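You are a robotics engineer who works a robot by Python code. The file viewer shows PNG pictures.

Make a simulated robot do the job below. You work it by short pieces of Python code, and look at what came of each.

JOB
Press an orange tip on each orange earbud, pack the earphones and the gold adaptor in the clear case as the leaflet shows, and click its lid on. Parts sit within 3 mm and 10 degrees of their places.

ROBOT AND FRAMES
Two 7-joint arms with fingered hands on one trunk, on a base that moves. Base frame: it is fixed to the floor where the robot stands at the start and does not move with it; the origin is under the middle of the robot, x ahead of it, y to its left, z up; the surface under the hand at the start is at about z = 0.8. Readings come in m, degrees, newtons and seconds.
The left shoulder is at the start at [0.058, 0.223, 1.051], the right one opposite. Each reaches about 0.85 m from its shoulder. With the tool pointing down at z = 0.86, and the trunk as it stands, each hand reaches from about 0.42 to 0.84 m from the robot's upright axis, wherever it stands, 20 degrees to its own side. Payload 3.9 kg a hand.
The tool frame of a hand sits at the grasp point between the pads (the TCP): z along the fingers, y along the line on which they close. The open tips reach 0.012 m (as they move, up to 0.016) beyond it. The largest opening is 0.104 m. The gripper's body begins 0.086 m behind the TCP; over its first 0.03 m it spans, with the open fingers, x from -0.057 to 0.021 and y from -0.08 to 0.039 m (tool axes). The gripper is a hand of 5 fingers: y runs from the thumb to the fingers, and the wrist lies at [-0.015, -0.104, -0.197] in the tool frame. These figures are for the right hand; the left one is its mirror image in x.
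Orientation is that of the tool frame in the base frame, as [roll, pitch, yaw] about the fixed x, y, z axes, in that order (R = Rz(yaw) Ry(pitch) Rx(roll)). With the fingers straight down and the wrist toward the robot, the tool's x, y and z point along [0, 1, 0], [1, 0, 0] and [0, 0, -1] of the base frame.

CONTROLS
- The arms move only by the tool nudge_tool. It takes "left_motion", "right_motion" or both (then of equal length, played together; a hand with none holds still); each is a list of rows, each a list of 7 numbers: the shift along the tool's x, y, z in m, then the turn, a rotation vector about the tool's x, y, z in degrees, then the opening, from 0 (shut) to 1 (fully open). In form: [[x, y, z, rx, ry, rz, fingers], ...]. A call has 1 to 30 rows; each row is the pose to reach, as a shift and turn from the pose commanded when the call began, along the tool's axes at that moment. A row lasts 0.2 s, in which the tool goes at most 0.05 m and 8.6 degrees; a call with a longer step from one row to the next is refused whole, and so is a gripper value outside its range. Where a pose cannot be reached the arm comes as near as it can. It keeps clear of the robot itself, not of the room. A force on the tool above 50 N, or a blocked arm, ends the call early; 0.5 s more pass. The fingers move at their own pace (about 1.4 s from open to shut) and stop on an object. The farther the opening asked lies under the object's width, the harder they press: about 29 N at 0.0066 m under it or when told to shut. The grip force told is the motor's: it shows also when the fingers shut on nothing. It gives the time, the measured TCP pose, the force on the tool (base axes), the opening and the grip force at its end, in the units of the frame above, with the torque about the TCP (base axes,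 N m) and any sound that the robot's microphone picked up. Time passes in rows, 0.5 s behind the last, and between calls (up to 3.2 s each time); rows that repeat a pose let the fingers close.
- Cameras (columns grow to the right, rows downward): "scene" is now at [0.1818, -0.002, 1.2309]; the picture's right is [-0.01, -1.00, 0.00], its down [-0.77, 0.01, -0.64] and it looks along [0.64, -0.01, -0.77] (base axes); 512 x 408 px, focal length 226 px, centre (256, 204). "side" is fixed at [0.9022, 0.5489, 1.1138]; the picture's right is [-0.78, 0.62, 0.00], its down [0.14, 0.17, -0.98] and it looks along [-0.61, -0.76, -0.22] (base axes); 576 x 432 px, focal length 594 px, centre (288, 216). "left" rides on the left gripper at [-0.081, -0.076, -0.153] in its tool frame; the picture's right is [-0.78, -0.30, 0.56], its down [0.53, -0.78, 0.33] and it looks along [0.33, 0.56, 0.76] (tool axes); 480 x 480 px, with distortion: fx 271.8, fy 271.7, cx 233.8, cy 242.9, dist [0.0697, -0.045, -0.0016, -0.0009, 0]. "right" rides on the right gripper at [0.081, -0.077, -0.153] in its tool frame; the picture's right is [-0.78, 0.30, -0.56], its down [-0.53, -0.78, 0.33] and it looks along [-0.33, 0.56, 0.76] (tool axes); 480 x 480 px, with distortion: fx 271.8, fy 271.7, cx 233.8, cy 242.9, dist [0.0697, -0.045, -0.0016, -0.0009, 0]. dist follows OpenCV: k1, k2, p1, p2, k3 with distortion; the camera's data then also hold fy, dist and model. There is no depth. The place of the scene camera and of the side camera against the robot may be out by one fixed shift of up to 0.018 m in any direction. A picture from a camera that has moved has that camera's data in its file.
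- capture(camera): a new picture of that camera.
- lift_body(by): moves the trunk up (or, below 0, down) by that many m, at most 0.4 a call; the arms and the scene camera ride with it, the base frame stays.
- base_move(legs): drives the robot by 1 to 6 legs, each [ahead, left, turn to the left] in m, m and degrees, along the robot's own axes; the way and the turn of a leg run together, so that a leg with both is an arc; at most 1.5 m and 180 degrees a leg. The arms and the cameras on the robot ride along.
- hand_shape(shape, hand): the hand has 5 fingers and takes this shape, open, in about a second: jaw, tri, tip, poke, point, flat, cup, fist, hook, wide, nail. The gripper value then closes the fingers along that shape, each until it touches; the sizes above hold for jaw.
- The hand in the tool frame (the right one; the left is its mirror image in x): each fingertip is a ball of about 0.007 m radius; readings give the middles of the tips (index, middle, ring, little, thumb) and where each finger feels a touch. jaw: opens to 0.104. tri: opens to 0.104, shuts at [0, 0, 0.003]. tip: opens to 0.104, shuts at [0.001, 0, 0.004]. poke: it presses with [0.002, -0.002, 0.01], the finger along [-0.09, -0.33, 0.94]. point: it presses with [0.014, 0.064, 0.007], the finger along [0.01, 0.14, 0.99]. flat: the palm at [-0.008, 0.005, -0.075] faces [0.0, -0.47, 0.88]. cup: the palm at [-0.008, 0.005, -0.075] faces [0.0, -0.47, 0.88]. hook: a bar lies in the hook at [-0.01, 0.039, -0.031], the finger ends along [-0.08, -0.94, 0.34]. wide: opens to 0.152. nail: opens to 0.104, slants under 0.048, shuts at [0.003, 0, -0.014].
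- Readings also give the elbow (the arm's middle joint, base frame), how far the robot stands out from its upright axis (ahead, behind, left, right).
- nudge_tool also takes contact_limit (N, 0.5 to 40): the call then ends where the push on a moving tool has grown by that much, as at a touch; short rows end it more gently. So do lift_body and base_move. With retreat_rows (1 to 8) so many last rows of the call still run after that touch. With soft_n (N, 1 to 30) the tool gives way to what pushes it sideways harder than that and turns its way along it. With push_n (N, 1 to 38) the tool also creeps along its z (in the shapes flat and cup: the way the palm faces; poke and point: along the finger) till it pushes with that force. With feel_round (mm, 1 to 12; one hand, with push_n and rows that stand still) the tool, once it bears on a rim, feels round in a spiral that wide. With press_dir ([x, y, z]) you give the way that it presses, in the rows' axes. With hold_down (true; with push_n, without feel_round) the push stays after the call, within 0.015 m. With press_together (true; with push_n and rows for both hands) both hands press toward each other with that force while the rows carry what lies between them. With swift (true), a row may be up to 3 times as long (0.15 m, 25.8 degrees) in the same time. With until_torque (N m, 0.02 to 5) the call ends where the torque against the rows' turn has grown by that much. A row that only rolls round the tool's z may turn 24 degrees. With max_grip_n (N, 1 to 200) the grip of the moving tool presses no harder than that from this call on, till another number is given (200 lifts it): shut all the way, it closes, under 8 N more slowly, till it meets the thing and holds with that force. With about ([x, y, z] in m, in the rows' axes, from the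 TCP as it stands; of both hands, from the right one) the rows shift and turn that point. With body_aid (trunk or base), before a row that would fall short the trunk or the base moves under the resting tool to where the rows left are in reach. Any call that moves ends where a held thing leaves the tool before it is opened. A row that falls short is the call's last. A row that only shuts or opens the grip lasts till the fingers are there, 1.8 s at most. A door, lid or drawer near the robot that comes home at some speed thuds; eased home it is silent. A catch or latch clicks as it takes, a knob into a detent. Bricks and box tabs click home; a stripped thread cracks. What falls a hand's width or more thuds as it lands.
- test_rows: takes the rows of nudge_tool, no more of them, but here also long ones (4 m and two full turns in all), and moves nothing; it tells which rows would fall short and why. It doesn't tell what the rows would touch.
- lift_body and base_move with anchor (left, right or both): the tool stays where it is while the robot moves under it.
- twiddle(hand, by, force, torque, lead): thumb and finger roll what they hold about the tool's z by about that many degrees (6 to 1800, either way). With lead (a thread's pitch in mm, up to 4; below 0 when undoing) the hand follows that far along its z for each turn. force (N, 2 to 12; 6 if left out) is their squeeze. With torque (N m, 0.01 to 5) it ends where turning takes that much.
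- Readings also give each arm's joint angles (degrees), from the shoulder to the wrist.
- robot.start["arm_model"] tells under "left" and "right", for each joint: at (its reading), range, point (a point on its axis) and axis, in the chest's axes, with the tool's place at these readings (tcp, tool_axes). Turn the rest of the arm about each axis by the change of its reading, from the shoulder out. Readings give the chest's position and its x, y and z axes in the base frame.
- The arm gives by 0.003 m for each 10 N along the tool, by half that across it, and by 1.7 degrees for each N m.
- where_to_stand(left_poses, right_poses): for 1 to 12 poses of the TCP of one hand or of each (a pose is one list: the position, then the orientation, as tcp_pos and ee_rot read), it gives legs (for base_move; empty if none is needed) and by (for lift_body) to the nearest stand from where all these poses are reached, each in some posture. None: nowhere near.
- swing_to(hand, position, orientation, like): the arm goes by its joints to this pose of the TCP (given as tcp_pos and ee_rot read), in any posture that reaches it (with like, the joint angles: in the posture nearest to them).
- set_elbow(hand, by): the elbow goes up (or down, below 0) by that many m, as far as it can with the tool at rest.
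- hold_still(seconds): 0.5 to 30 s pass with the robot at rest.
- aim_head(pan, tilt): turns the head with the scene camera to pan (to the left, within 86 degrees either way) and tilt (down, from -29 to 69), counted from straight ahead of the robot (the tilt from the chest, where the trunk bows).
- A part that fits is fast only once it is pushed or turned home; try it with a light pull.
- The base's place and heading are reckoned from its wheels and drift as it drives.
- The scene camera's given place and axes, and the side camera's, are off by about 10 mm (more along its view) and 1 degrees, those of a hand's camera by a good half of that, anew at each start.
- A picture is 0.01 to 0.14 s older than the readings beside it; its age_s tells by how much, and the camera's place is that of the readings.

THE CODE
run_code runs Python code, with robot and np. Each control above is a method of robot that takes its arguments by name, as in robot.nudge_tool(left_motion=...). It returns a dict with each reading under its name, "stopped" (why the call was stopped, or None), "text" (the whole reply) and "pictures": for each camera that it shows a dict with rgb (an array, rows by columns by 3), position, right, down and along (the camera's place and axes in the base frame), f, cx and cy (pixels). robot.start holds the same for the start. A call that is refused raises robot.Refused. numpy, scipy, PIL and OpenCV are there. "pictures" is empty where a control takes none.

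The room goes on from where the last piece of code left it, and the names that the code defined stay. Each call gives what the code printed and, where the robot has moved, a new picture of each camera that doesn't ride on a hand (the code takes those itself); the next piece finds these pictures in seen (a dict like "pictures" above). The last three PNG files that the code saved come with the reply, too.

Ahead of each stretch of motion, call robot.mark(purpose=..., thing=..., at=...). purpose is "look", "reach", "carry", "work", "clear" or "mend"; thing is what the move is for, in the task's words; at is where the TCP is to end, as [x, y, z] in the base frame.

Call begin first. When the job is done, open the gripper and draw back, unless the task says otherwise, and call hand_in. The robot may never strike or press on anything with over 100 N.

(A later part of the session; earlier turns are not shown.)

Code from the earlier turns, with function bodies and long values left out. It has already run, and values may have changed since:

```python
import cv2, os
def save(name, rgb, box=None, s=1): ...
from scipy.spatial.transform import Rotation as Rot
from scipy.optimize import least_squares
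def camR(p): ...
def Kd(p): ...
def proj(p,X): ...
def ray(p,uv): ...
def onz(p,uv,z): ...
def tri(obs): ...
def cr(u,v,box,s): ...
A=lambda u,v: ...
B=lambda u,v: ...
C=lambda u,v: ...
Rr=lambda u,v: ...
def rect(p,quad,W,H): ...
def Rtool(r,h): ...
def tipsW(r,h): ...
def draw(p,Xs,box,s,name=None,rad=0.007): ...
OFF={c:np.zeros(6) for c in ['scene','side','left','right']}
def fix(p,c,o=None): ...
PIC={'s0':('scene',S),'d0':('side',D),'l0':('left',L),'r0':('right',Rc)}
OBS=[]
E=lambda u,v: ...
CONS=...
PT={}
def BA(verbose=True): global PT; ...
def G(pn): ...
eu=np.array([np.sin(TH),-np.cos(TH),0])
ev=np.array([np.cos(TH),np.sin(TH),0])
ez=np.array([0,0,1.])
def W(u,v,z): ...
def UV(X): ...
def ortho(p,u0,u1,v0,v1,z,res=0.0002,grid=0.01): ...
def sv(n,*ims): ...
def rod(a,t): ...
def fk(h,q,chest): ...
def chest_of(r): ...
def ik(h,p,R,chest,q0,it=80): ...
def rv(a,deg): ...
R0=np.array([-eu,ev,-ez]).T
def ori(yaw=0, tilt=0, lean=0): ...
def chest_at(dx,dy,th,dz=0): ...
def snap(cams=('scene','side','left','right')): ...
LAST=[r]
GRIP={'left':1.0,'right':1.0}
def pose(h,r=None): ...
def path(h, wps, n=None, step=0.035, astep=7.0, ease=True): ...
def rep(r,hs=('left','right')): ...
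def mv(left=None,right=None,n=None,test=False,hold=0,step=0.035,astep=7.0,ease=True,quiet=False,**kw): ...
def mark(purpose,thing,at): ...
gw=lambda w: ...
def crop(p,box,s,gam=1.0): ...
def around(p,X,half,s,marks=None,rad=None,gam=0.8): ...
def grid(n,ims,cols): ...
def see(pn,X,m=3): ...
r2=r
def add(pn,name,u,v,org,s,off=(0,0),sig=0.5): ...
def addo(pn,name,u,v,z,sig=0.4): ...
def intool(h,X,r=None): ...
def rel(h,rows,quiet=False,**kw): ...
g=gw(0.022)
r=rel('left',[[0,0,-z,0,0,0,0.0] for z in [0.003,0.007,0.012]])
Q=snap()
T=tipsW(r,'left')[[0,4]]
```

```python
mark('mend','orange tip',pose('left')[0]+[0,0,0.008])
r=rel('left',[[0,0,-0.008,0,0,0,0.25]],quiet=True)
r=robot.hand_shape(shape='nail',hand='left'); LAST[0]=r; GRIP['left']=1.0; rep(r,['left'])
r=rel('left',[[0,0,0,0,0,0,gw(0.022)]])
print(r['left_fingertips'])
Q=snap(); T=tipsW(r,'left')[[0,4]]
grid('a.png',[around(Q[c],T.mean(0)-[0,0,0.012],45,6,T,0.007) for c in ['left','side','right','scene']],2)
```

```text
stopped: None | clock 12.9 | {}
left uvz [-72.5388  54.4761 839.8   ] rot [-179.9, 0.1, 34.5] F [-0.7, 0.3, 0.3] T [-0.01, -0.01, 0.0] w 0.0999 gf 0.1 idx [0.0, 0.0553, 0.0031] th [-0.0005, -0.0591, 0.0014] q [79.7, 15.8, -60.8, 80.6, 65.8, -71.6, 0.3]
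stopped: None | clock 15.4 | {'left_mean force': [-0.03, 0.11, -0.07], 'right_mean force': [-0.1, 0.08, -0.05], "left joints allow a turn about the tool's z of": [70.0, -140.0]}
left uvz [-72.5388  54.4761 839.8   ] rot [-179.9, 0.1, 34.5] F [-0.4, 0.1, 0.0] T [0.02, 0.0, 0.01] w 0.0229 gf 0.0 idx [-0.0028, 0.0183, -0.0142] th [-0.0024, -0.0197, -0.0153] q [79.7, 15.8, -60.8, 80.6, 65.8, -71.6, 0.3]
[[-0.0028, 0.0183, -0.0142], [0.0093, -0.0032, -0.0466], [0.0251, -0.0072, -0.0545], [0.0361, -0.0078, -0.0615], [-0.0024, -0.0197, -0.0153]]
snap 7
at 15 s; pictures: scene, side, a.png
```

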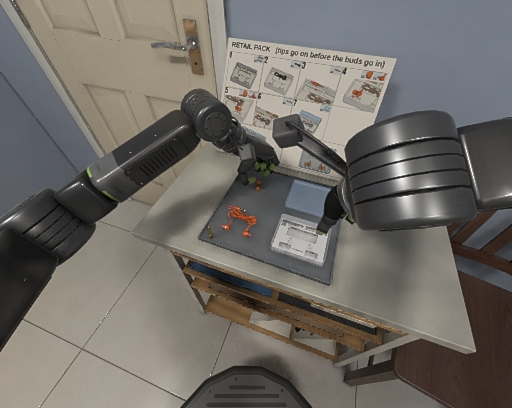

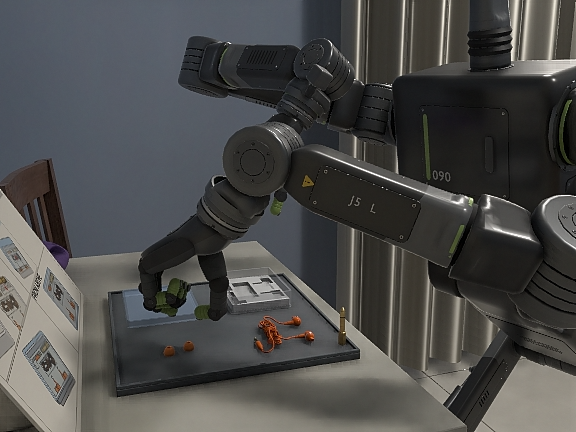

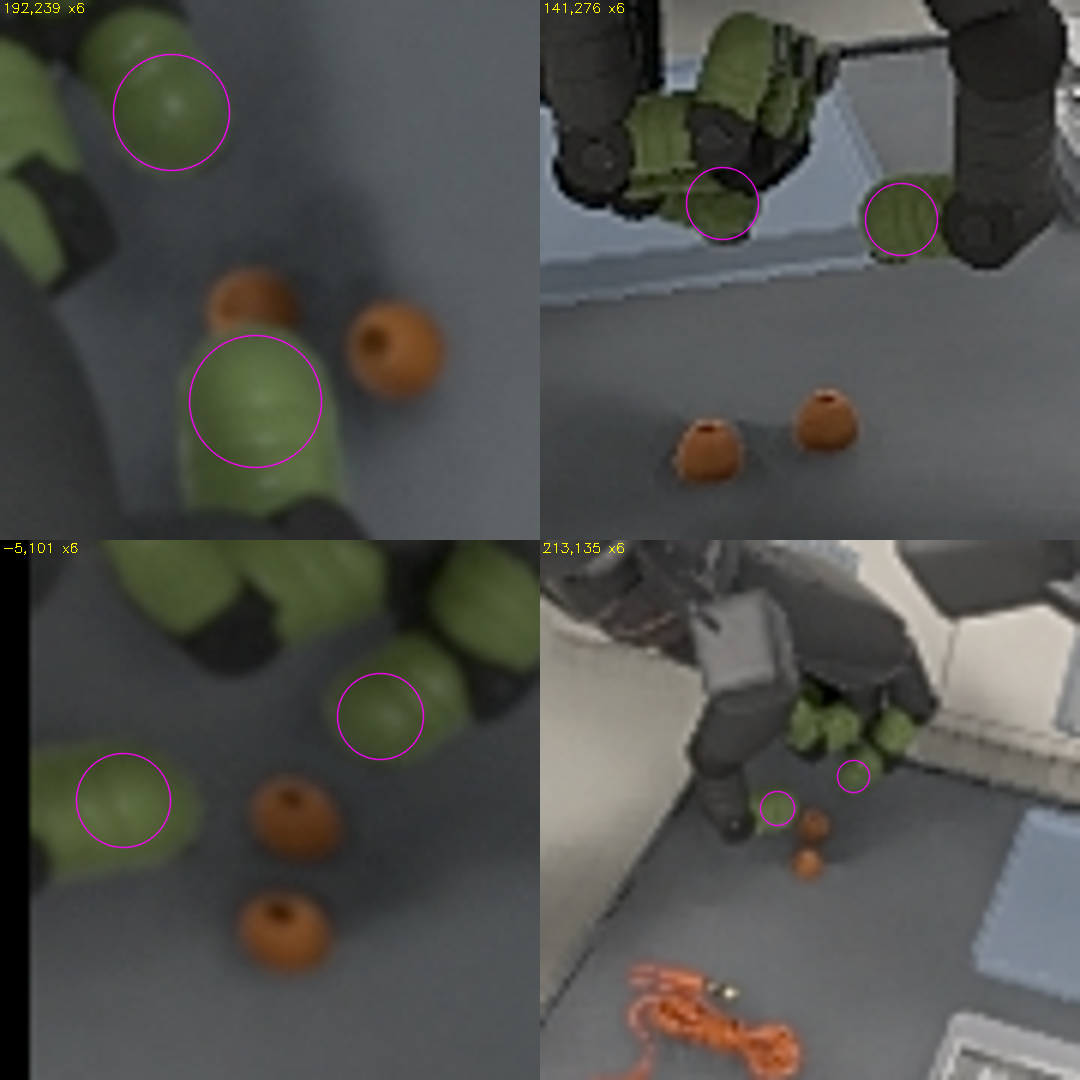

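```python
X,e=tri([(G('l7'),cr(374,342,(192,239),6)),(G('d7'),cr(827-540,398,(141,276),6)),(G('r7'),cr(279,913-540,(-5,101),6))])
print(X,e,UV(X)*1000,intool('left',X))
X2=onz(G('l7'),cr(374,342,(192,239),6),0.8171); print(X2,intool('left',X2))
X=(X+X2)/2
Rg=pose('left')[1]
mid=np.array([-0.0026,-0.0007,0])
tcp=X-Rg@mid; tcp[2]=0.809
mark('reach','orange tip',[tcp[0],tcp[1],0.801])
r=mv([(tcp+[0,0,0.012],Rg,gw(0.022)),(tcp,Rg,gw(0.022))],step=0.015)
Q=snap(); T=tipsW(r,'left')[[0,4]]
print(intool('left',X))
grid('a.png',[around(Q[c],X-[0,0,0.003],35,7,np.r_[T],0.007) for c in ['left','side','right']],3)
```

```text
[ 0.5862 -0.0275  0.817 ] [array([ 0. , -0.5]), array([-0.1,  0. ]), array([-0.5,  0.1])] [-73.4839  51.5251 817.0494] [-0.8684 -2.923  22.7573]
[ 0.5861 -0.0271  0.8171] [-0.7277 -3.3039 22.7071]
stopped: None | clock 16.6 | {"left joints allow a turn about the tool's z of": [70.0, -140.0]}
left uvz [-76.293   53.3782 809.3   ] rot [-179.9, 0.1, 34.5] F [0.8, 0.1, 0.7] T [0.01, 0.01, -0.01] w 0.0219 gf 0.0 idx [-0.0033, 0.0184, -0.0125] th [-0.0024, -0.0197, -0.0153] q [76.7, 16.3, -61.6, 80.3, 64.2, -68.9, -0.8]
snap 8
[-3.3075 -0.1225 -7.7687]
at 17 s; pictures: scene, side, a.png
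```

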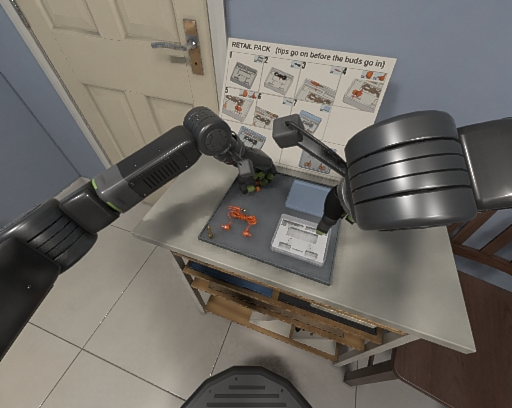

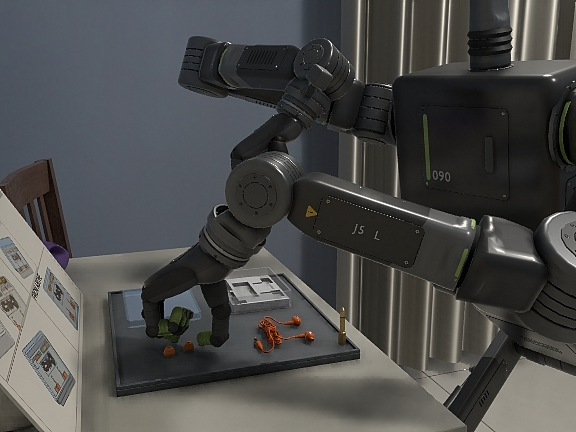

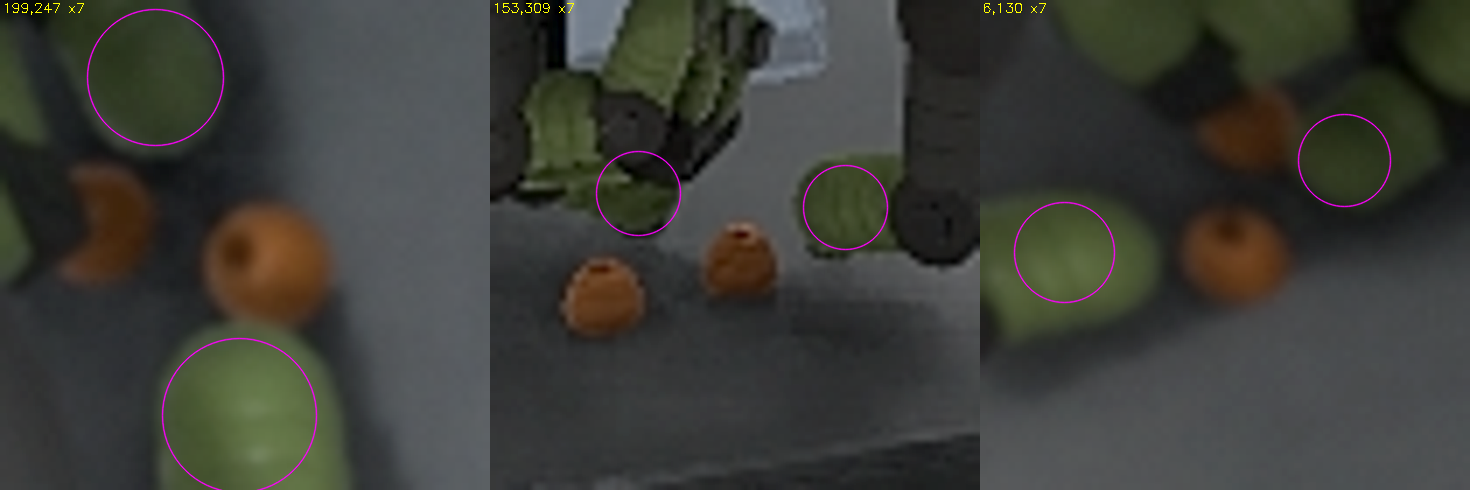

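```python
a=intool('left',onz(G('l8'),cr(235,252,(199,247),7),0.8171)); b=intool('left',tri([(G('l8'),cr(235,252,(199,247),7)),(G('d8'),cr(741-490,234,(153,309),7))])[0]); print(a,b)
dx=((a[0]+b[0])/2+2.8)/1000; dy=((a[1]+b[1])/2+0.7)/1000
g=gw(0.022)
r=rel('left',[[dx,dy,z,0,0,0,g] for z in [0.003,0.005,0.006,0.007,0.008,0.009,0.010,0.011]],contact_limit=2.5)
Q=snap(); T=tipsW(r,'left')[[0,4]]
grid('a.png',[around(Q[c],X-[0,0,0.003],35,7,np.r_[T],0.007) for c in ['left','side','right']],3)
```

```text
[-3.239  -1.0988 -7.7925] [-3.0228 -0.6211 -7.6756]
stopped: stopped in row 8 (left hand): the force on the tool changed by as much as was asked; the commanded pose now lies on the row's line, as far along as the tool got | clock 18.9 | {'left_touch': [[-0.0064, 0.014, -0.0071], None, None, None, None], "left joints allow a turn about the tool's z of": [70.0, -140.0], 'stopped in row 8 (left hand)': "the force on the tool changed by as much as was asked; the commanded pose now lies on the row's line, as far along as the tool got"}
left uvz [-74.6549  53.5696 801.8   ] rot [180.0, 0.1, 34.5] F [0.1, -0.5, 0.7] T [0.01, 0.01, 0.0] w 0.0227 gf 0.0 idx [-0.0012, 0.0168, -0.0139] th [-0.0024, -0.0197, -0.0153] q [75.9, 16.2, -61.8, 80.0, 63.7, -68.1, -1.2]
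snap 9
at 19 s; pictures: scene, side, a.png
```

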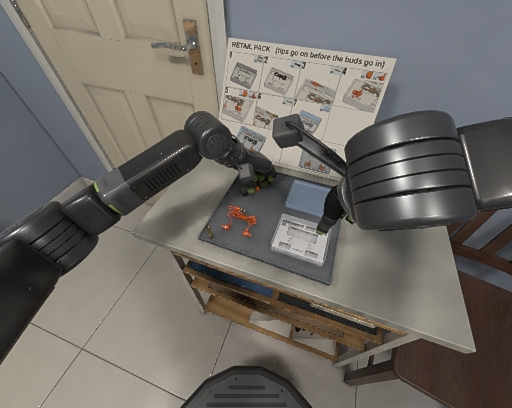

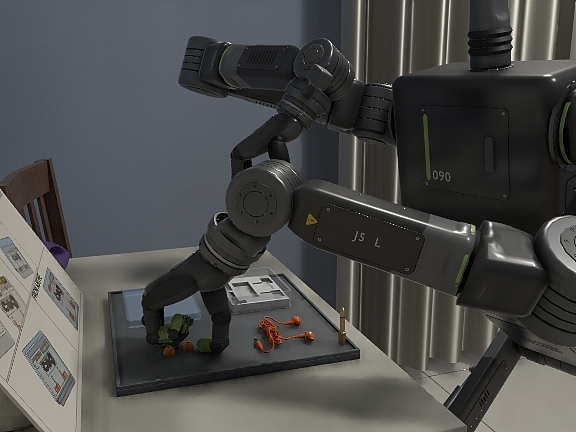

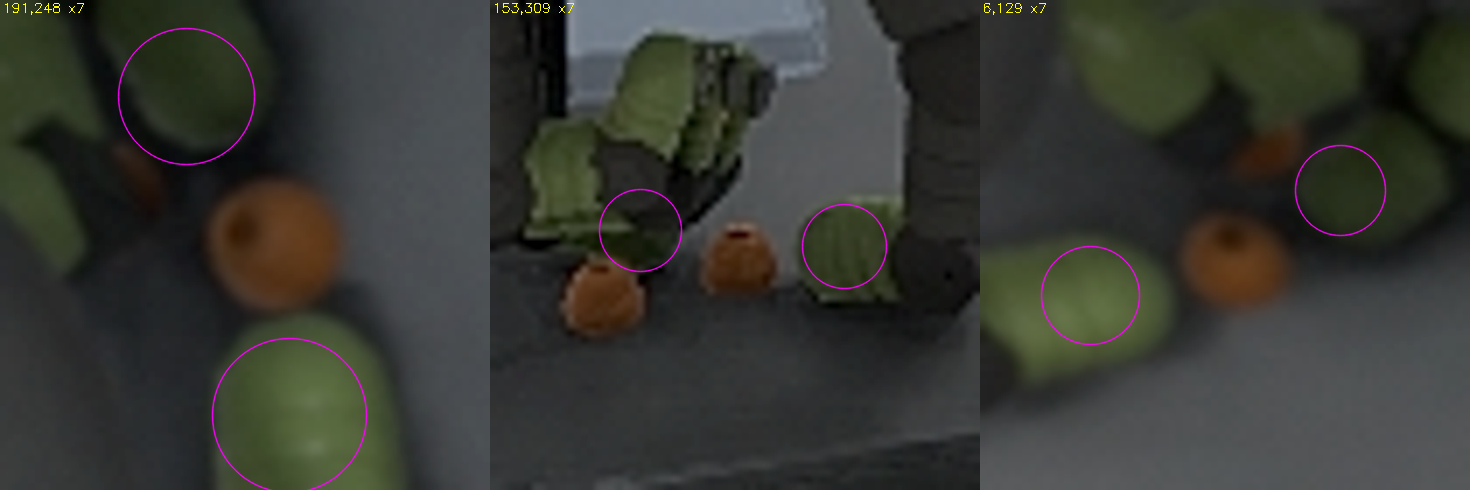

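```python
r=rel('left',[[0,0,0,0,0,0,0.0]]*2,max_grip_n=5,push_n=3)
Q=snap(); T=tipsW(r,'left')[[0,4]]
grid('a.png',[around(Q[c],X-[0,0,0.003],30,8,np.r_[T],0.007,gam=0.6) for c in ['left','side','right']],3)
```

```text
stopped: None | clock 20.9 | {'left_mean force': [0.24, -0.38, 3.79], 'left_touch': [[-0.0024, 0.0054, -0.008], None, None, None, [-0.002, -0.0074, -0.011]], 'right_mean force': [-0.18, 0.06, 0.15], "left joints allow a turn about the tool's z of": [70.0, -140.0]}
left uvz [-76.3991  53.6588 801.4   ] rot [180.0, 0.1, 34.5] F [1.0, -0.2, 2.6] T [0.01, 0.03, -0.01] w 0.0061 gf 4.9 idx [-0.0041, 0.009, -0.0132] th [-0.0031, -0.0136, -0.0156] q [75.9, 16.3, -61.7, 80.0, 63.7, -68.0, -1.2]
snap 10
at 21 s; pictures: scene, side, a.png
```

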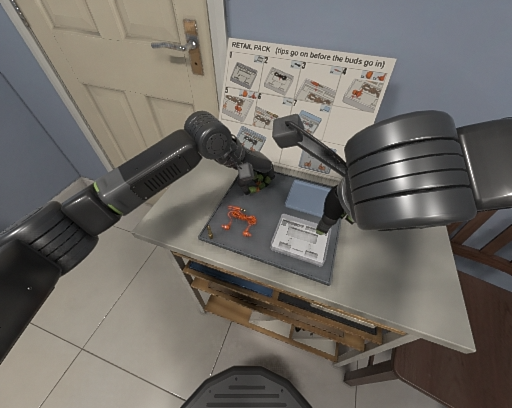

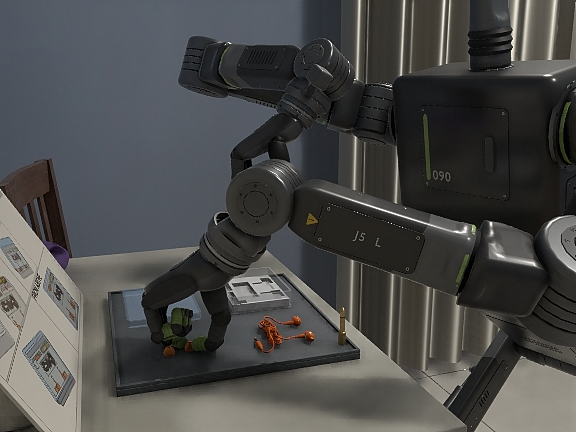

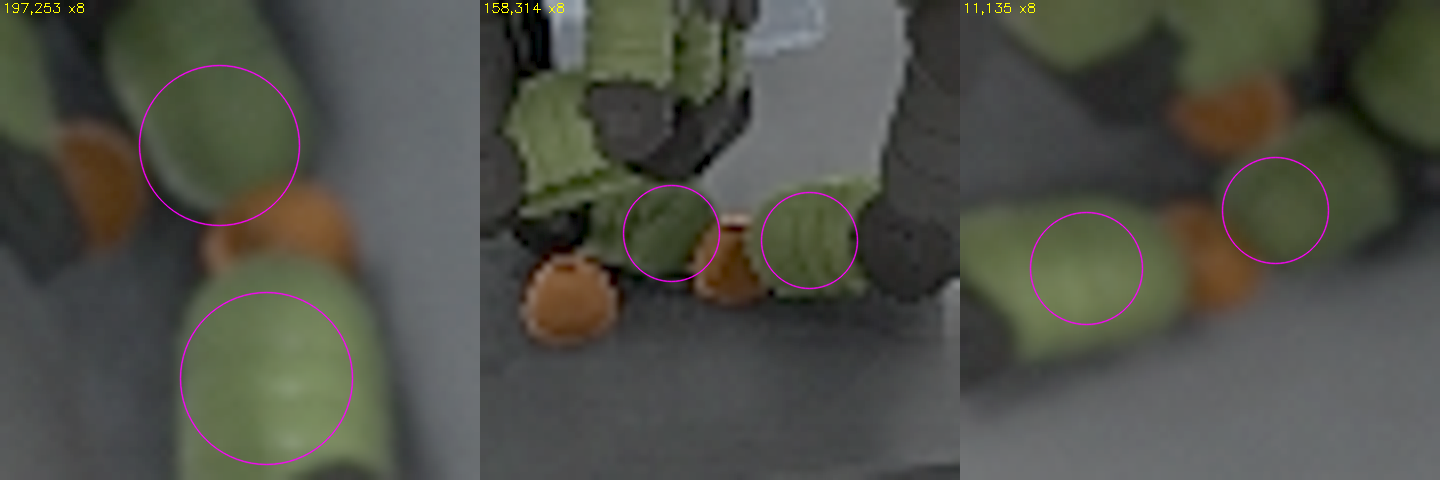

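```python
mark('carry','orange tip',pose('left')[0]+[0,0,0.032])
r=rel('left',[[0,0,-z,0,0,0,0.0] for z in [0.006,0.014,0.023,0.032]])
Q=snap(); T=tipsW(r,'left')[[0,4]]
grid('a.png',[around(Q[c],T.mean(0)-[0,0,0.003],30,8,gam=0.6) for c in ['left','side','right','scene']],2)
```

```text
stopped: None | clock 22.1 | {'left_touch': [[-0.0009, 0.0039, -0.0094], None, None, None, [-0.0013, -0.0069, -0.0104]], "left joints allow a turn about the tool's z of": [70.0, -140.0]}
left uvz [-76.0434  51.869  832.3   ] rot [180.0, 0.1, 34.5] F [-0.6, -0.8, -0.6] T [0.01, 0.01, 0.02] w 0.0058 gf 4.9 idx [-0.0041, 0.009, -0.0132] th [-0.0031, -0.0136, -0.0156] q [78.5, 16.2, -60.4, 81.0, 65.1, -71.3, -0.2]
snap 11
at 22 s; pictures: scene, side, a.png
```

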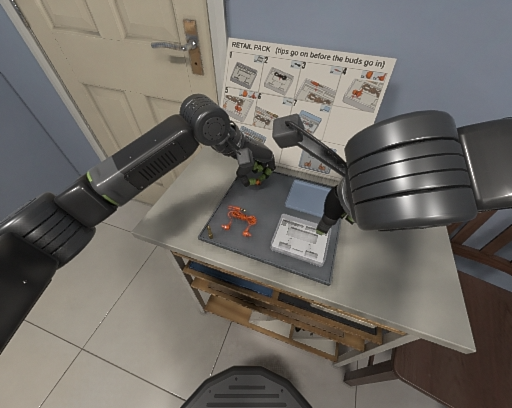

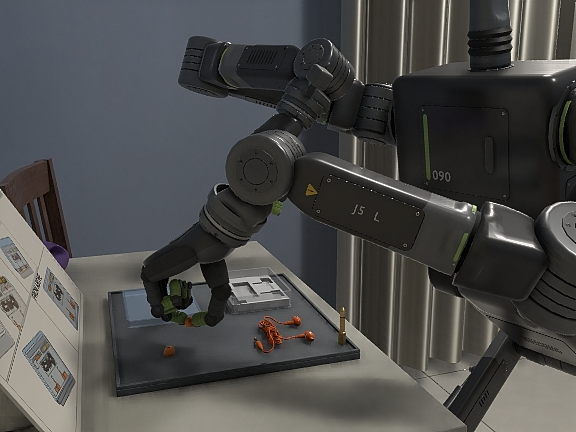

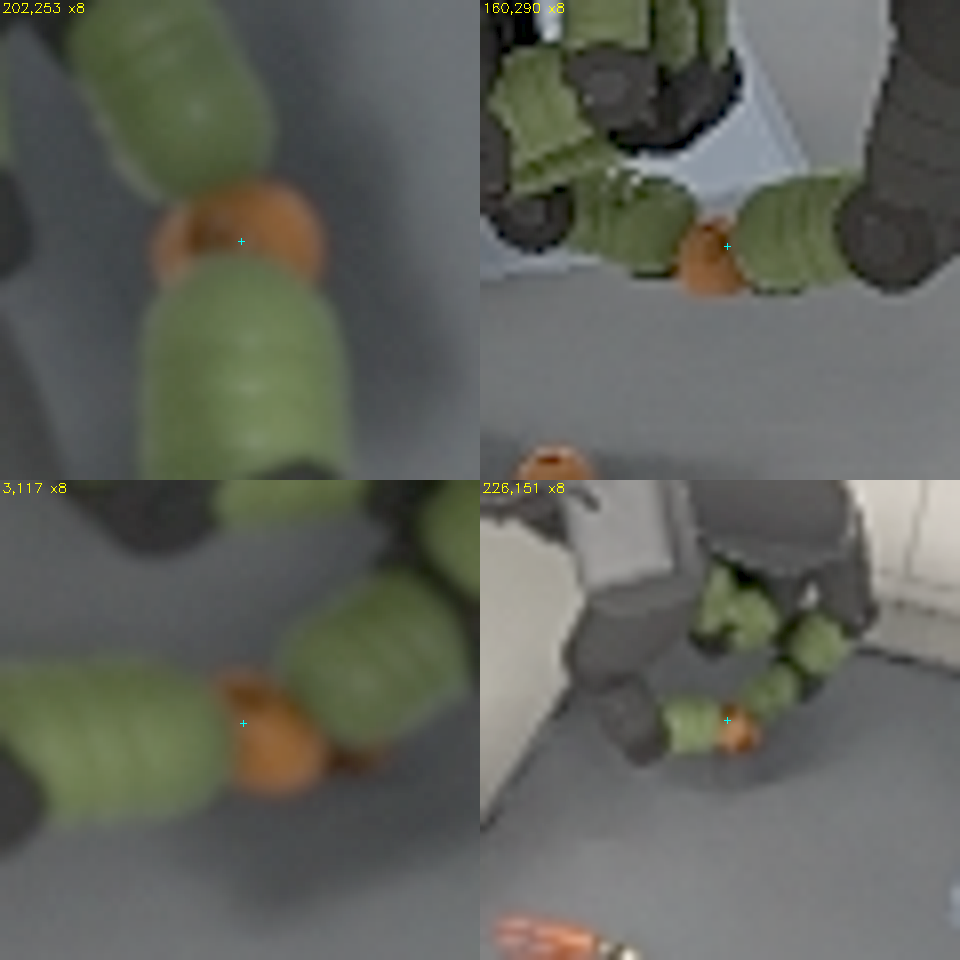

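```python
LAST[0]=r
def oriA(yaw,alpha,beta=0,lean=0): # yaw, then tilt about the pinch axis, then tilt about ev
    Ry=rv(ez,yaw)@R0
    return rv(ev,beta)@rv(Ry[:,1],alpha)@rv(Ry[:,0],-lean)@Ry
RA=oriA(-22,7)
budL=W(-0.0927,-0.0893,0.8134)
Lw=[(W(-0.11,0.02,0.875),ori(-32,-15),0),(W(-0.175,-0.045,0.885),ori(-25,-50),0)]
Rw=[(W(0.03,-0.088,0.915),oriA(-17,9),gw(0.022)),(budL+[0,0,0.05]+0.005*eu,RA,gw(0.020))]
t=mv(Lw,Rw,test=True)
mark('reach','left orange earbud',budL+[0,0,0.007])
r=mv(Lw,Rw)
Q=snap()
save('a.png',Q['left']['rgb'],s=2); save('b.png',Q['right']['rgb'],s=2)
```

```text
10 every row is in reach
left fingertips at the last pose, as now bent (base frame): [[0.54, 0.103, 0.898], [0.55, 0.146, 0.915], [0.56, 0.16, 0.906], [0.569, 0.168, 0.901], [0.525, 0.117, 0.892]]
right fingertips at the last pose, as now bent (base frame): [[0.473, 0.024, 0.859], [0.446, 0.028, 0.908], [0.433, 0.018, 0.914], [0.423, 0.009, 0.92], [0.445, 0.05, 0.86]]
stopped: None | clock 25.3 | {'left_touch': [[-0.0008, 0.0044, -0.0094], None, None, None, [0.0001, -0.0067, -0.0105]], "left joints allow a turn about the tool's z of": [80.0, -180.0], "right joints allow a turn about the tool's z of": [250.0, -100.0]}
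left uvz [-174.9257  -43.7566  885.6   ] rot [153.4, 43.8, 33.6] F [0.5, -0.4, 0.0] T [-0.02, 0.0, 0.01] w 0.0058 gf 5.0 idx [-0.0041, 0.009, -0.0132] th [-0.002, -0.0133, -0.0149] q [52.8, 38.4, -30.7, 90.9, 106.3, -62.8, -5.6]
right uvz [-87.4844 -90.1428 863.7   ] rot [180.0, -7.0, 47.5] F [-0.1, 0.6, -0.5] T [0.0, 0.02, 0.04] w 0.0179 gf 0.0 idx [-0.0001, 0.0177, 0.0042] th [0.0006, -0.0176, 0.0037] q [117.8, 1.6, -105.3, 103.7, -103.0, 97.5, -35.0]
snap 12
at 25 s; pictures: scene, side, a.png, b.png
```

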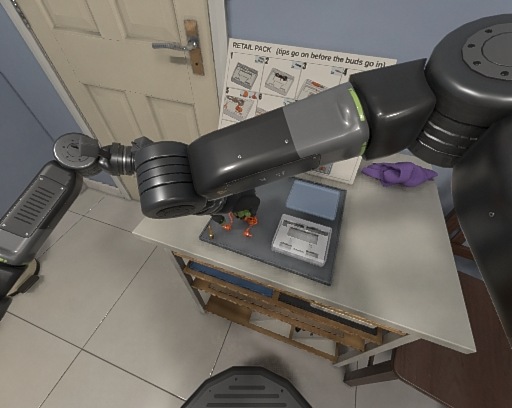

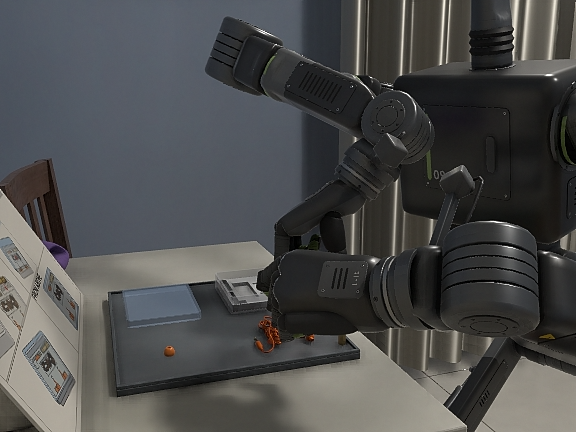

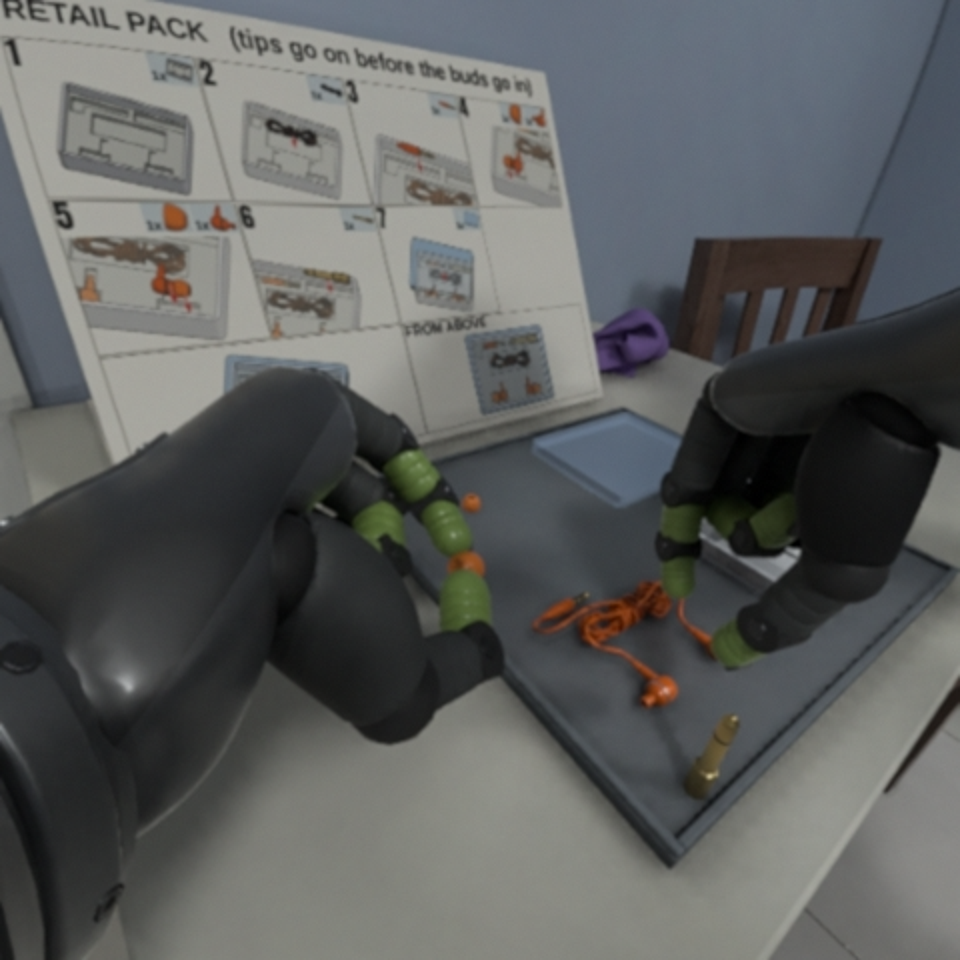

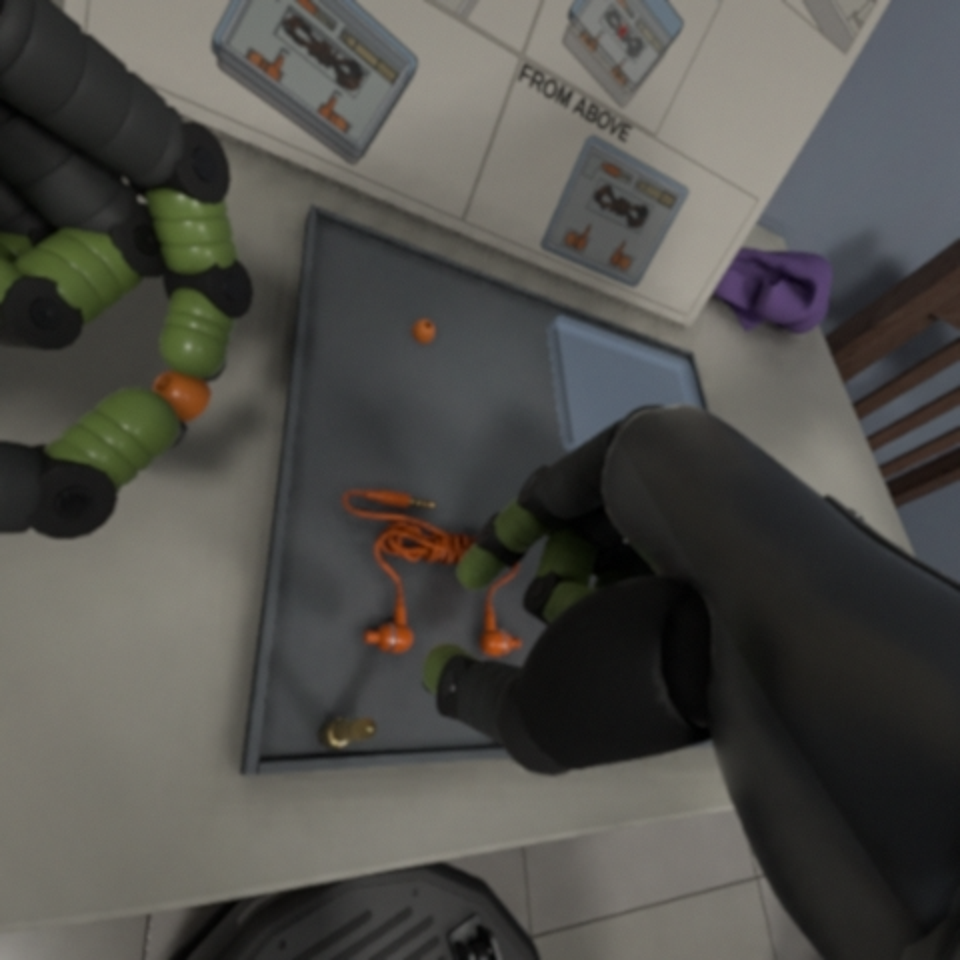

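```python
r12=r
pL,RL=pose('left'); tipc=pL+RL@np.array([-0.002,-0.0015,-0.010])
grid('a.png',[around(Q['right'],budL,25,12),around(Q['left'],budL,25,12),around(Q['right'],tipc,25,12),around(Q['left'],tipc,25,12)],2)
sv('b.png',ortho(Q['right'],-0.13,-0.03,-0.135,-0.015,0.8134,0.00015))
ims=[]
for pn in ['l12','r12']:
    for k in ['trayFL','trayNL','trayFR','leafBR','leafY','leafX','hfar','adtop']:
        if see(pn,PT[k]): im=around(G(pn),PT[k],12,10); cv2.putText(im,pn+k,(2,230),0,0.5,(255,255,0),1); ims.append(im)
grid('c.png',ims,5)
```

```text
at 25 s; pictures: a.png, b.png, c.png
```

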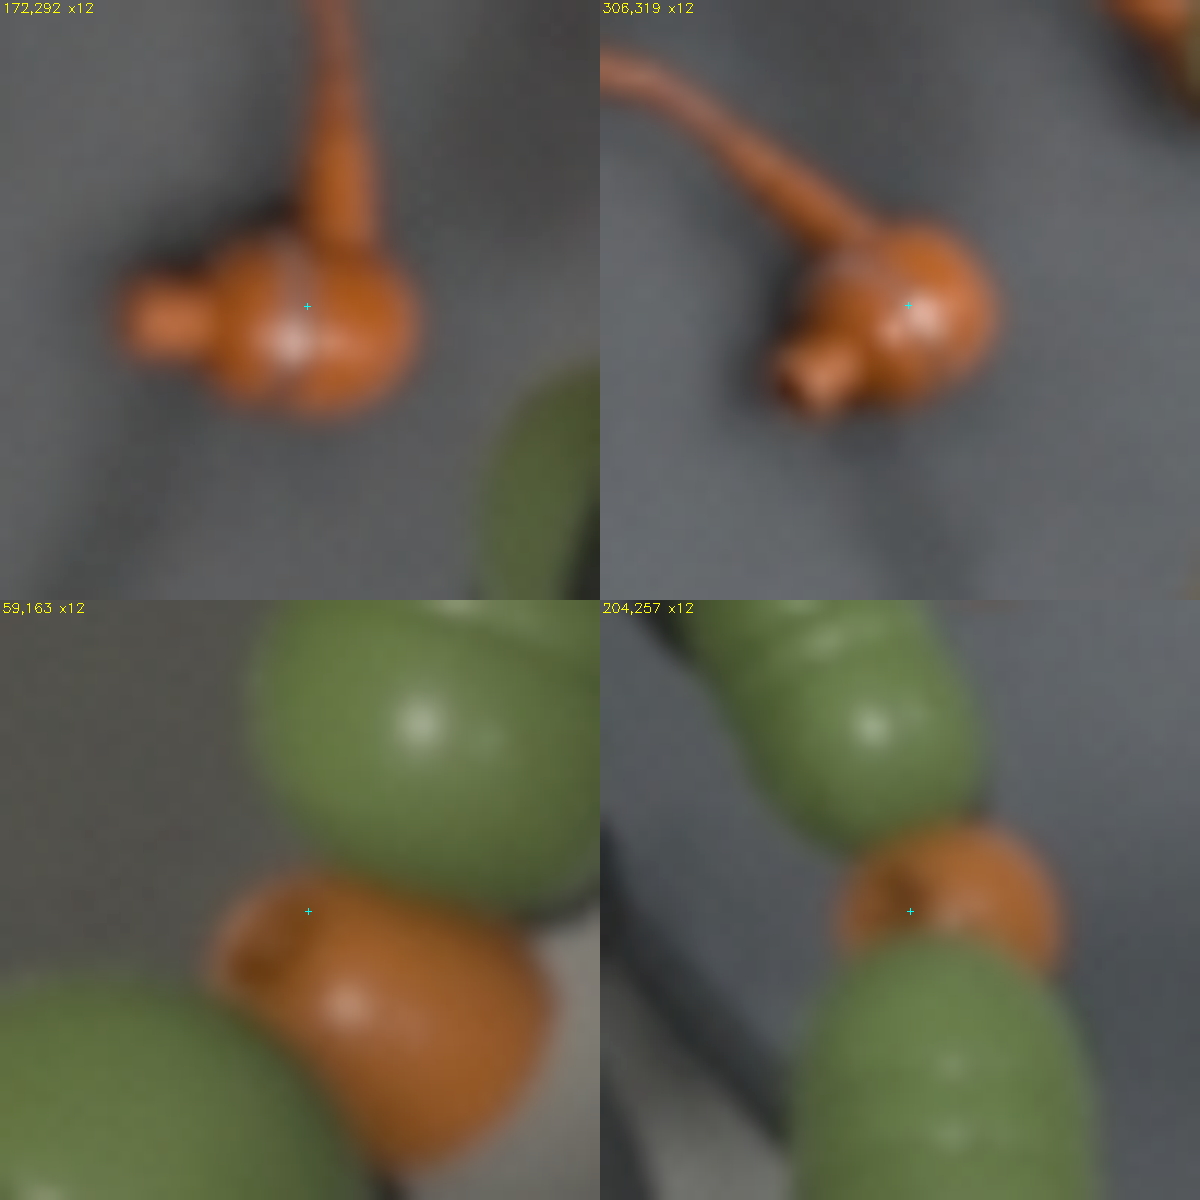

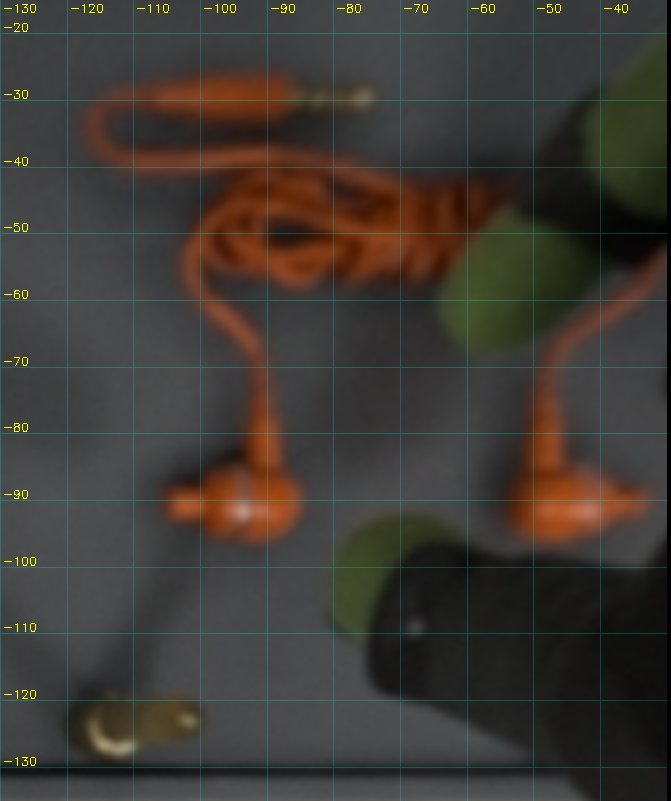

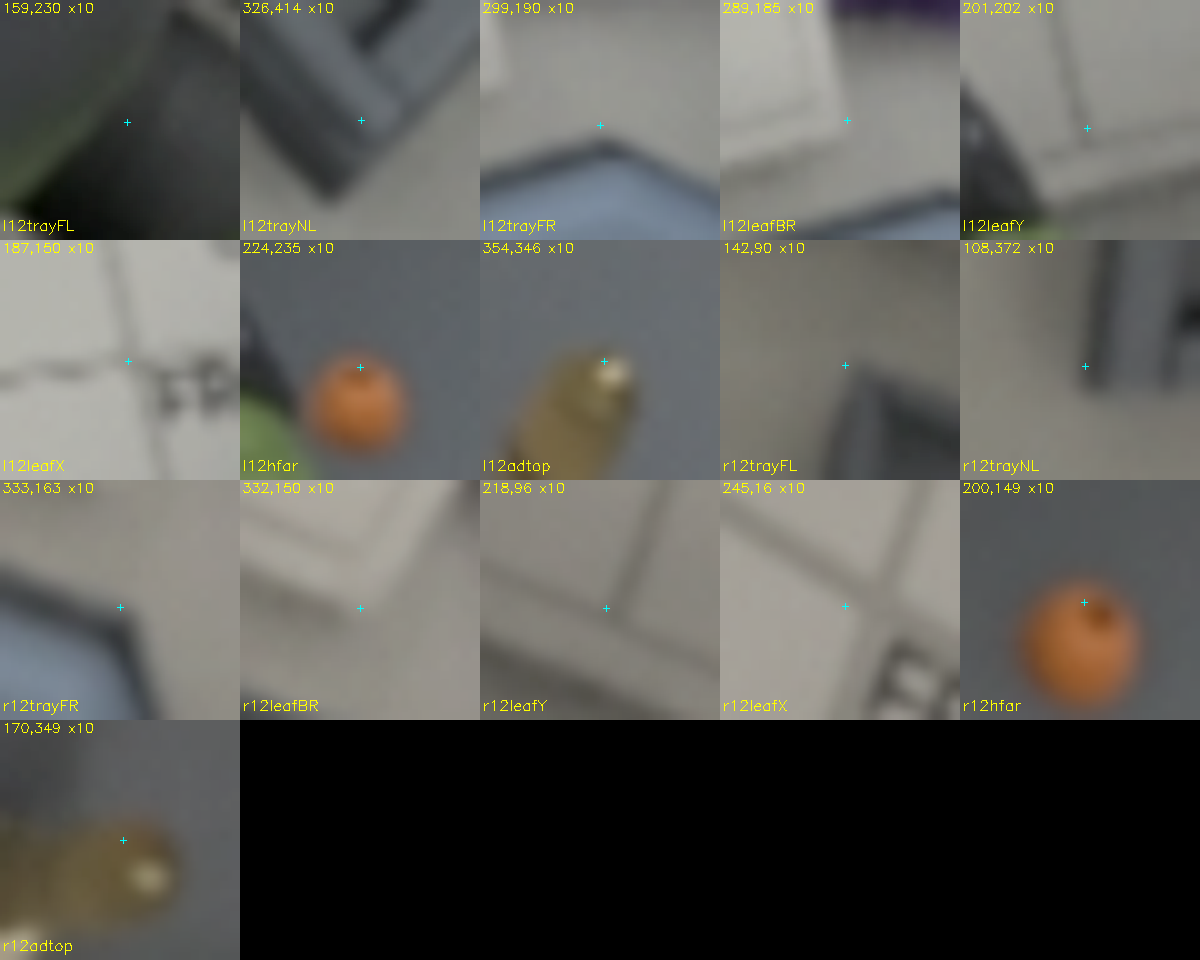

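```python
for c,h in (('l12','left'),('r12','right')):
    p=PIC[c][1]; print(intool(h,p['position']), pose(h)[1].T@p['along'])
print(intool('left',PIC['l2'][1]['position'],r2),intool('right',PIC['r2'][1]['position'],r2))
o=lambda i:((i%5)*240,(i//5)*240)
for i,(pn,k,org,uv) in {1:('l12','trayNL',(326,414),(371,136)),2:('l12','trayFR',(299,190),(609,138)),3:('l12','leafBR',(289,185),(848,138)),4:('l12','leafY',(201,202),(1088,140)),5:('l12','leafX',(187,150),(136,366)),6:('l12','hfar',(224,235),(359,375)),
 8:('r12','trayFL',(142,90),(858,360)),9:('r12','trayNL',(108,372),(1106,389)),10:('r12','trayFR',(333,163),(133,620)),11:('r12','leafBR',(332,150),(371,616)),12:('r12','leafY',(218,96),(616,621)),13:('r12','leafX',(245,16),(877,601)),14:('r12','hfar',(200,149),(1100,613))}.items():
    add(pn,k,*uv,org,10,o(i),0.5)
add('r12','tipfar',1080,645,(200,149),10,o(14),0.4); add('l12','tipfar',359,405,(224,235),10,o(6),0.4)
add('r12','heldhole',268,962,(59,163),12,(0,600),0.6); add('l12','heldhole',893,900,(204,257),12,(600,600),0.6)
OBS[:]=[x for x in OBS if not(isinstance(x[1],str) and x[1] in('adtop','budL','budR'))]
DEL={}
def fixd(p,d):
    q=dict(p); R=Rot.from_rotvec(d[3:]).as_matrix()
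    q['position']=p['position']+d[:3]
    for k in('right','down','along'): q[k]=R@p[k]
    return q
def G(pn):
    q=fix(PIC[pn][1],PIC[pn][0]); return fixd(q,DEL[pn]) if pn in DEL else q
def BA(verbose=True):
    global PT
    cams=list(OFF); names=sorted({o[1] for o in OBS if isinstance(o[1],str)})
    bypic={}
    for o in OBS: bypic.setdefault(o[0],[]).append(o)
    hp=[pn for pn in bypic if pn[0] in 'lr']
    x0=[OFF[c] for c in cams]+[DEL.get(pn,np.zeros(6)) for pn in hp]; n0=24+6*len(hp)
    for n in names: x0.append(PT[n] if n in PT else tri([(G(o[0]),o[2]) for o in OBS if isinstance(o[1],str) and o[1]==n])[0])
    x0=np.concatenate(x0)
    def f(x,det=False):
        off={c:x[6*i:6*i+6] for i,c in enumerate(cams)}; dl={pn:x[24+6*i:30+6*i] for i,pn in enumerate(hp)}
        Q={n:x[n0+3*i:n0+3+3*i] for i,n in enumerate(names)}
        res=[];dd=[]
        for pn,os_ in bypic.items():
            c,p=PIC[pn]; q0=fix(p,c,off[c]); q=fixd(q0,dl[pn]) if pn in dl else q0
            X=np.array([Q[o[1]] if isinstance(o[1],str) else o[1] for o in os_]); uv=proj(q,X)
            own=np.array([(not isinstance(o[1],str)) and pn in dl and np.linalg.norm(o[1]-p['position'])<0.235 for o in os_])
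            if own.any(): uv[own]=proj(q0,X[own])
            e=uv-np.array([o[2] for o in os_])
            res.append((e/np.array([o[3] for o in os_])[:,None]).ravel())
            if det: dd+= [(pn,o[1] if isinstance(o[1],str) else 'known',np.round(ee,1)) for o,ee in zip(os_,e)]
        for c in cams:
            s=(0.012,0.016) if c in('scene','side') else (0.005,0.009)
            res.append(off[c][:3]/s[0]);res.append(off[c][3:]/s[1])
        for pn in hp: res.append(dl[pn][:3]/0.0006); res.append(dl[pn][3:]/0.0012)
        for g in CONS: res.append(np.array(g(Q)))
        return (off,dl,Q,dd) if det else np.concatenate(res)
    r=least_squares(f,x0,loss='soft_l1',f_scale=2,x_scale=0.001)
    off,dl,Q,dd=f(r.x,True); OFF.update(off); DEL.update(dl); PT=Q
    sd=np.sqrt(np.diag(np.linalg.inv(r.jac.T@r.jac)))
    for i,c in enumerate(cams): print(c,np.round(OFF[c][:3]*1000,1),np.round(np.degrees(OFF[c][3:]),2),'sd',np.round(sd[6*i:6*i+3]*1000,1))
    if verbose:
        print({k:np.round(v[:3]*1000,1) for k,v in dl.items()})
        for i,n in enumerate(names): print(n,np.round(UV(Q[n])*1000,1),end='; ')
        print([d for d in dd if np.abs(d[2]).max()>1.2])
CONS.append(lambda Q:[(Q['hfar'][2]-0.8172)/0.0006])
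BA()
sv('b.png',ortho(G('r12'),-0.125,-0.075,-0.135,-0.06,0.8134,0.0001,0.005),ortho(G('l0'),-0.125,-0.075,-0.135,-0.06,0.8134,0.0001,0.005))
```

```text
[ -81.0002  -77.0177 -152.3579] [0.3347 0.5551 0.7615]
[  80.6611  -76.1    -154.0179] [-0.3351  0.5543  0.7619]
[ -80.5663  -75.9666 -153.9924] [  83.0056  -76.7211 -153.3316]
scene [ 18.3   3.6 -13.6] [ 0.66 -0.   -0.92] sd [2.4 1.9 0.9]
side [ 1.3 -4.5  9.4] [-0.65  0.28  0.23] sd [1.3 1.2 1.5]
left [-0.3  6.2 -8.4] [ 0.53 -0.36 -0.38] sd [0.6 0.6 0.7]
right [-1.2 -7.2  4.5] [-0.05  0.61  0.03] sd [0.6 0.8 0.7]
{'l0': array([-0.3,  0.2,  0.1]), 'r0': array([0.4, 0.1, 0.5]), 'l2': array([-0.5, -0.2, -0.3]), 'r2': array([-0.5,  0.1, -0.3]), 'l3': array([ 0.1, -0.3,  0.2]), 'r3': array([-0.1, -0. , -0.1]), 'l12': array([ 0. , -0.2,  0.1]), 'r12': array([ 0.8,  0.6, -0.3])}
aF [ 71.7 -24.7 819.4]; aN [ 71.7 -34.6 819.4]; hFL [ 36.2 -39.5 819.4]; hFR [101.3 -39.6 819.4]; hNR [101.3 -64.2 819.4]; heldhole [-184.3  -48.   895.8]; hfar [-79.4  74.2 817. ]; hnear [-72.3  53.3 816.9]; leafBL [-260.7  171.1  805.8]; leafBR [159.2 169.7 805.4]; leafTR [ 158.7  323.  1063.7]; leafX [-51.4 216.5 886.9]; leafY [-51.  172.7 812.9]; nL [ 18.1 -42.4 819.4]; nR [ 28.8 -42.4 819.4]; pF [ 66.6 -25.9 819.4]; pN [ 66.6 -33.2 819.4]; tabNL [-303.1 -172.4  784.7]; tipfar [-79.2  74.1 812.1]; tipnear [-72.2  53.1 812.1]; trayFL [-142.8  134.7  811.4]; trayFR [145.1 134.5 811.3]; trayNL [-143.9 -133.7  811.5]; trayNR [ 145.4 -134.8  811.3]; [('l0', 'known', array([-4.3, -1.8])), ('l0', 'known', array([-1.8,  0.6])), ('l0', 'known', array([-0.5,  1.3])), ('l0', 'known', array([-1.2,  1.8])), ('r0', 'known', array([ 3.8, -7.2])), ('r0', 'known', array([-0.6, -1.3])), ('l2', 'known', array([0.1, 1.8])), ('r2', 'known', array([-3.9, -1.6])), ('r2',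 'known', array([0.1, 1.6])), ('r2', 'known', array([2.2, 0.7]))]
at 25 s; pictures: b.png
```

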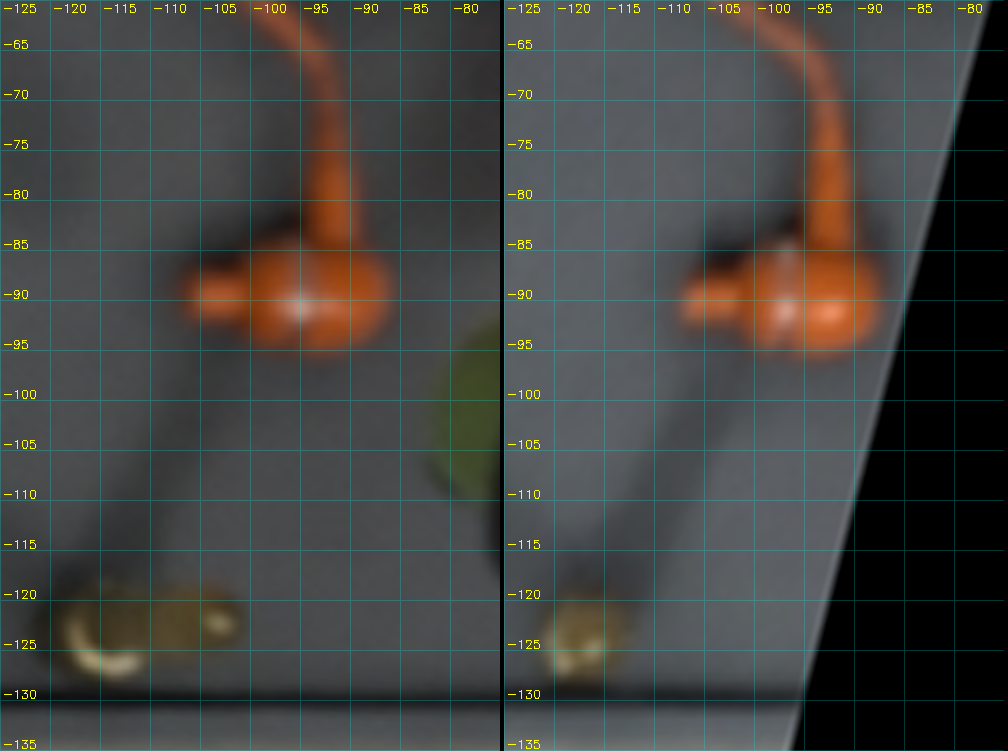

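```python
for i in range(0,13):
    for c in 'lr':
        p=PIC[c+str(i)][1]; R=camR(p)
        print(c,i,np.round(UV(p['position'])*1000,2),np.round(Rot.from_matrix(R).as_euler('xyz',degrees=True),2),end=' | ')
    print()
for k in range(3):
    rr=robot.capture(camera='right'); print(rr['pictures']['right']['position'],rr.get('right_tcp_pos'))
print(np.abs(rr['pictures']['right']['rgb'].astype(int)-Q['right']['rgb']).mean())
```

```text
l 0 [-126.04 -102.68 1192.2 ] [-156.51   33.79 -111.02] | r 0 [ 173.28  -89.96 1228.2 ] [-156.57  -33.83  -69.04] | 
l 1 [-126.21 -102.53 1192.2 ] [-156.59   33.81 -111.04] | r 1 [ 172.99  -89.75 1228.1 ] [-156.6   -33.77  -69.02] | 
l 2 [ -49.38  -55.75 1025.1 ] [-156.2    33.76 -166.92] | r 2 [  27.89 -138.59 1098.6 ] [-155.26  -23.92 -105.47] | 
l 3 [-48.78 -54.24 976.5 ] [-156.39   33.65 -166.38] | r 3 [  28.08 -138.52 1098.7 ] [-155.26  -23.91 -105.47] | 
l 4 [-49.16 -54.07 974.  ] [-156.35   33.8  -166.39] | r 4 [  28.04 -138.42 1098.6 ] [-155.28  -23.92 -105.46] | 
l 5 [-49.73 -53.43 975.  ] [-156.38   33.73 -166.37] | r 5 [  28.26 -138.45 1098.7 ] [-155.27  -23.91 -105.46] | 
l 6 [-49.15 -54.38 986.6 ] [-156.43   33.62 -166.3 ] | r 6 [  28.08 -138.52 1098.8 ] [-155.26  -23.91 -105.46] | 
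l 7 [-50.42 -54.97 993.6 ] [-156.33   33.73 -166.35] | r 7 [  28.04 -138.42 1098.7 ] [-155.27  -23.92 -105.46] | 
l 8 [-53.42 -56.1  962.8 ] [-156.55   33.63 -166.49] | r 8 [  27.95 -138.46 1098.7 ] [-155.27  -23.92 -105.46] | 
l 9 [-51.32 -56.27 954.8 ] [-156.31   33.69 -166.35] | r 9 [  28.08 -138.52 1098.6 ] [-155.28  -23.92 -105.46] | 
l 10 [-51.77 -56.23 955.3 ] [-156.22   33.73 -166.26] | r 10 [  28.04 -138.42 1098.6 ] [-155.28  -23.92 -105.46] | 
l 11 [-53.78 -56.56 985.4 ] [-156.43   33.74 -166.42] | r 11 [  28.08 -138.52 1098.7 ] [-155.26  -23.92 -105.46] | 
l 12 [-264.63 -148.1  1015.1 ] [-123.06   -4.63 -147.33] | r 12 [-172.65 -138.04 1026.4 ] [-153.63  -27.16 -113.24] | 
[0.4439 0.1323 1.0264] None
[0.4439 0.1323 1.0264] None
[0.4439 0.1323 1.0264] None
3.133857060185185
at 25 s; pictures: none, as the robot has not moved
```

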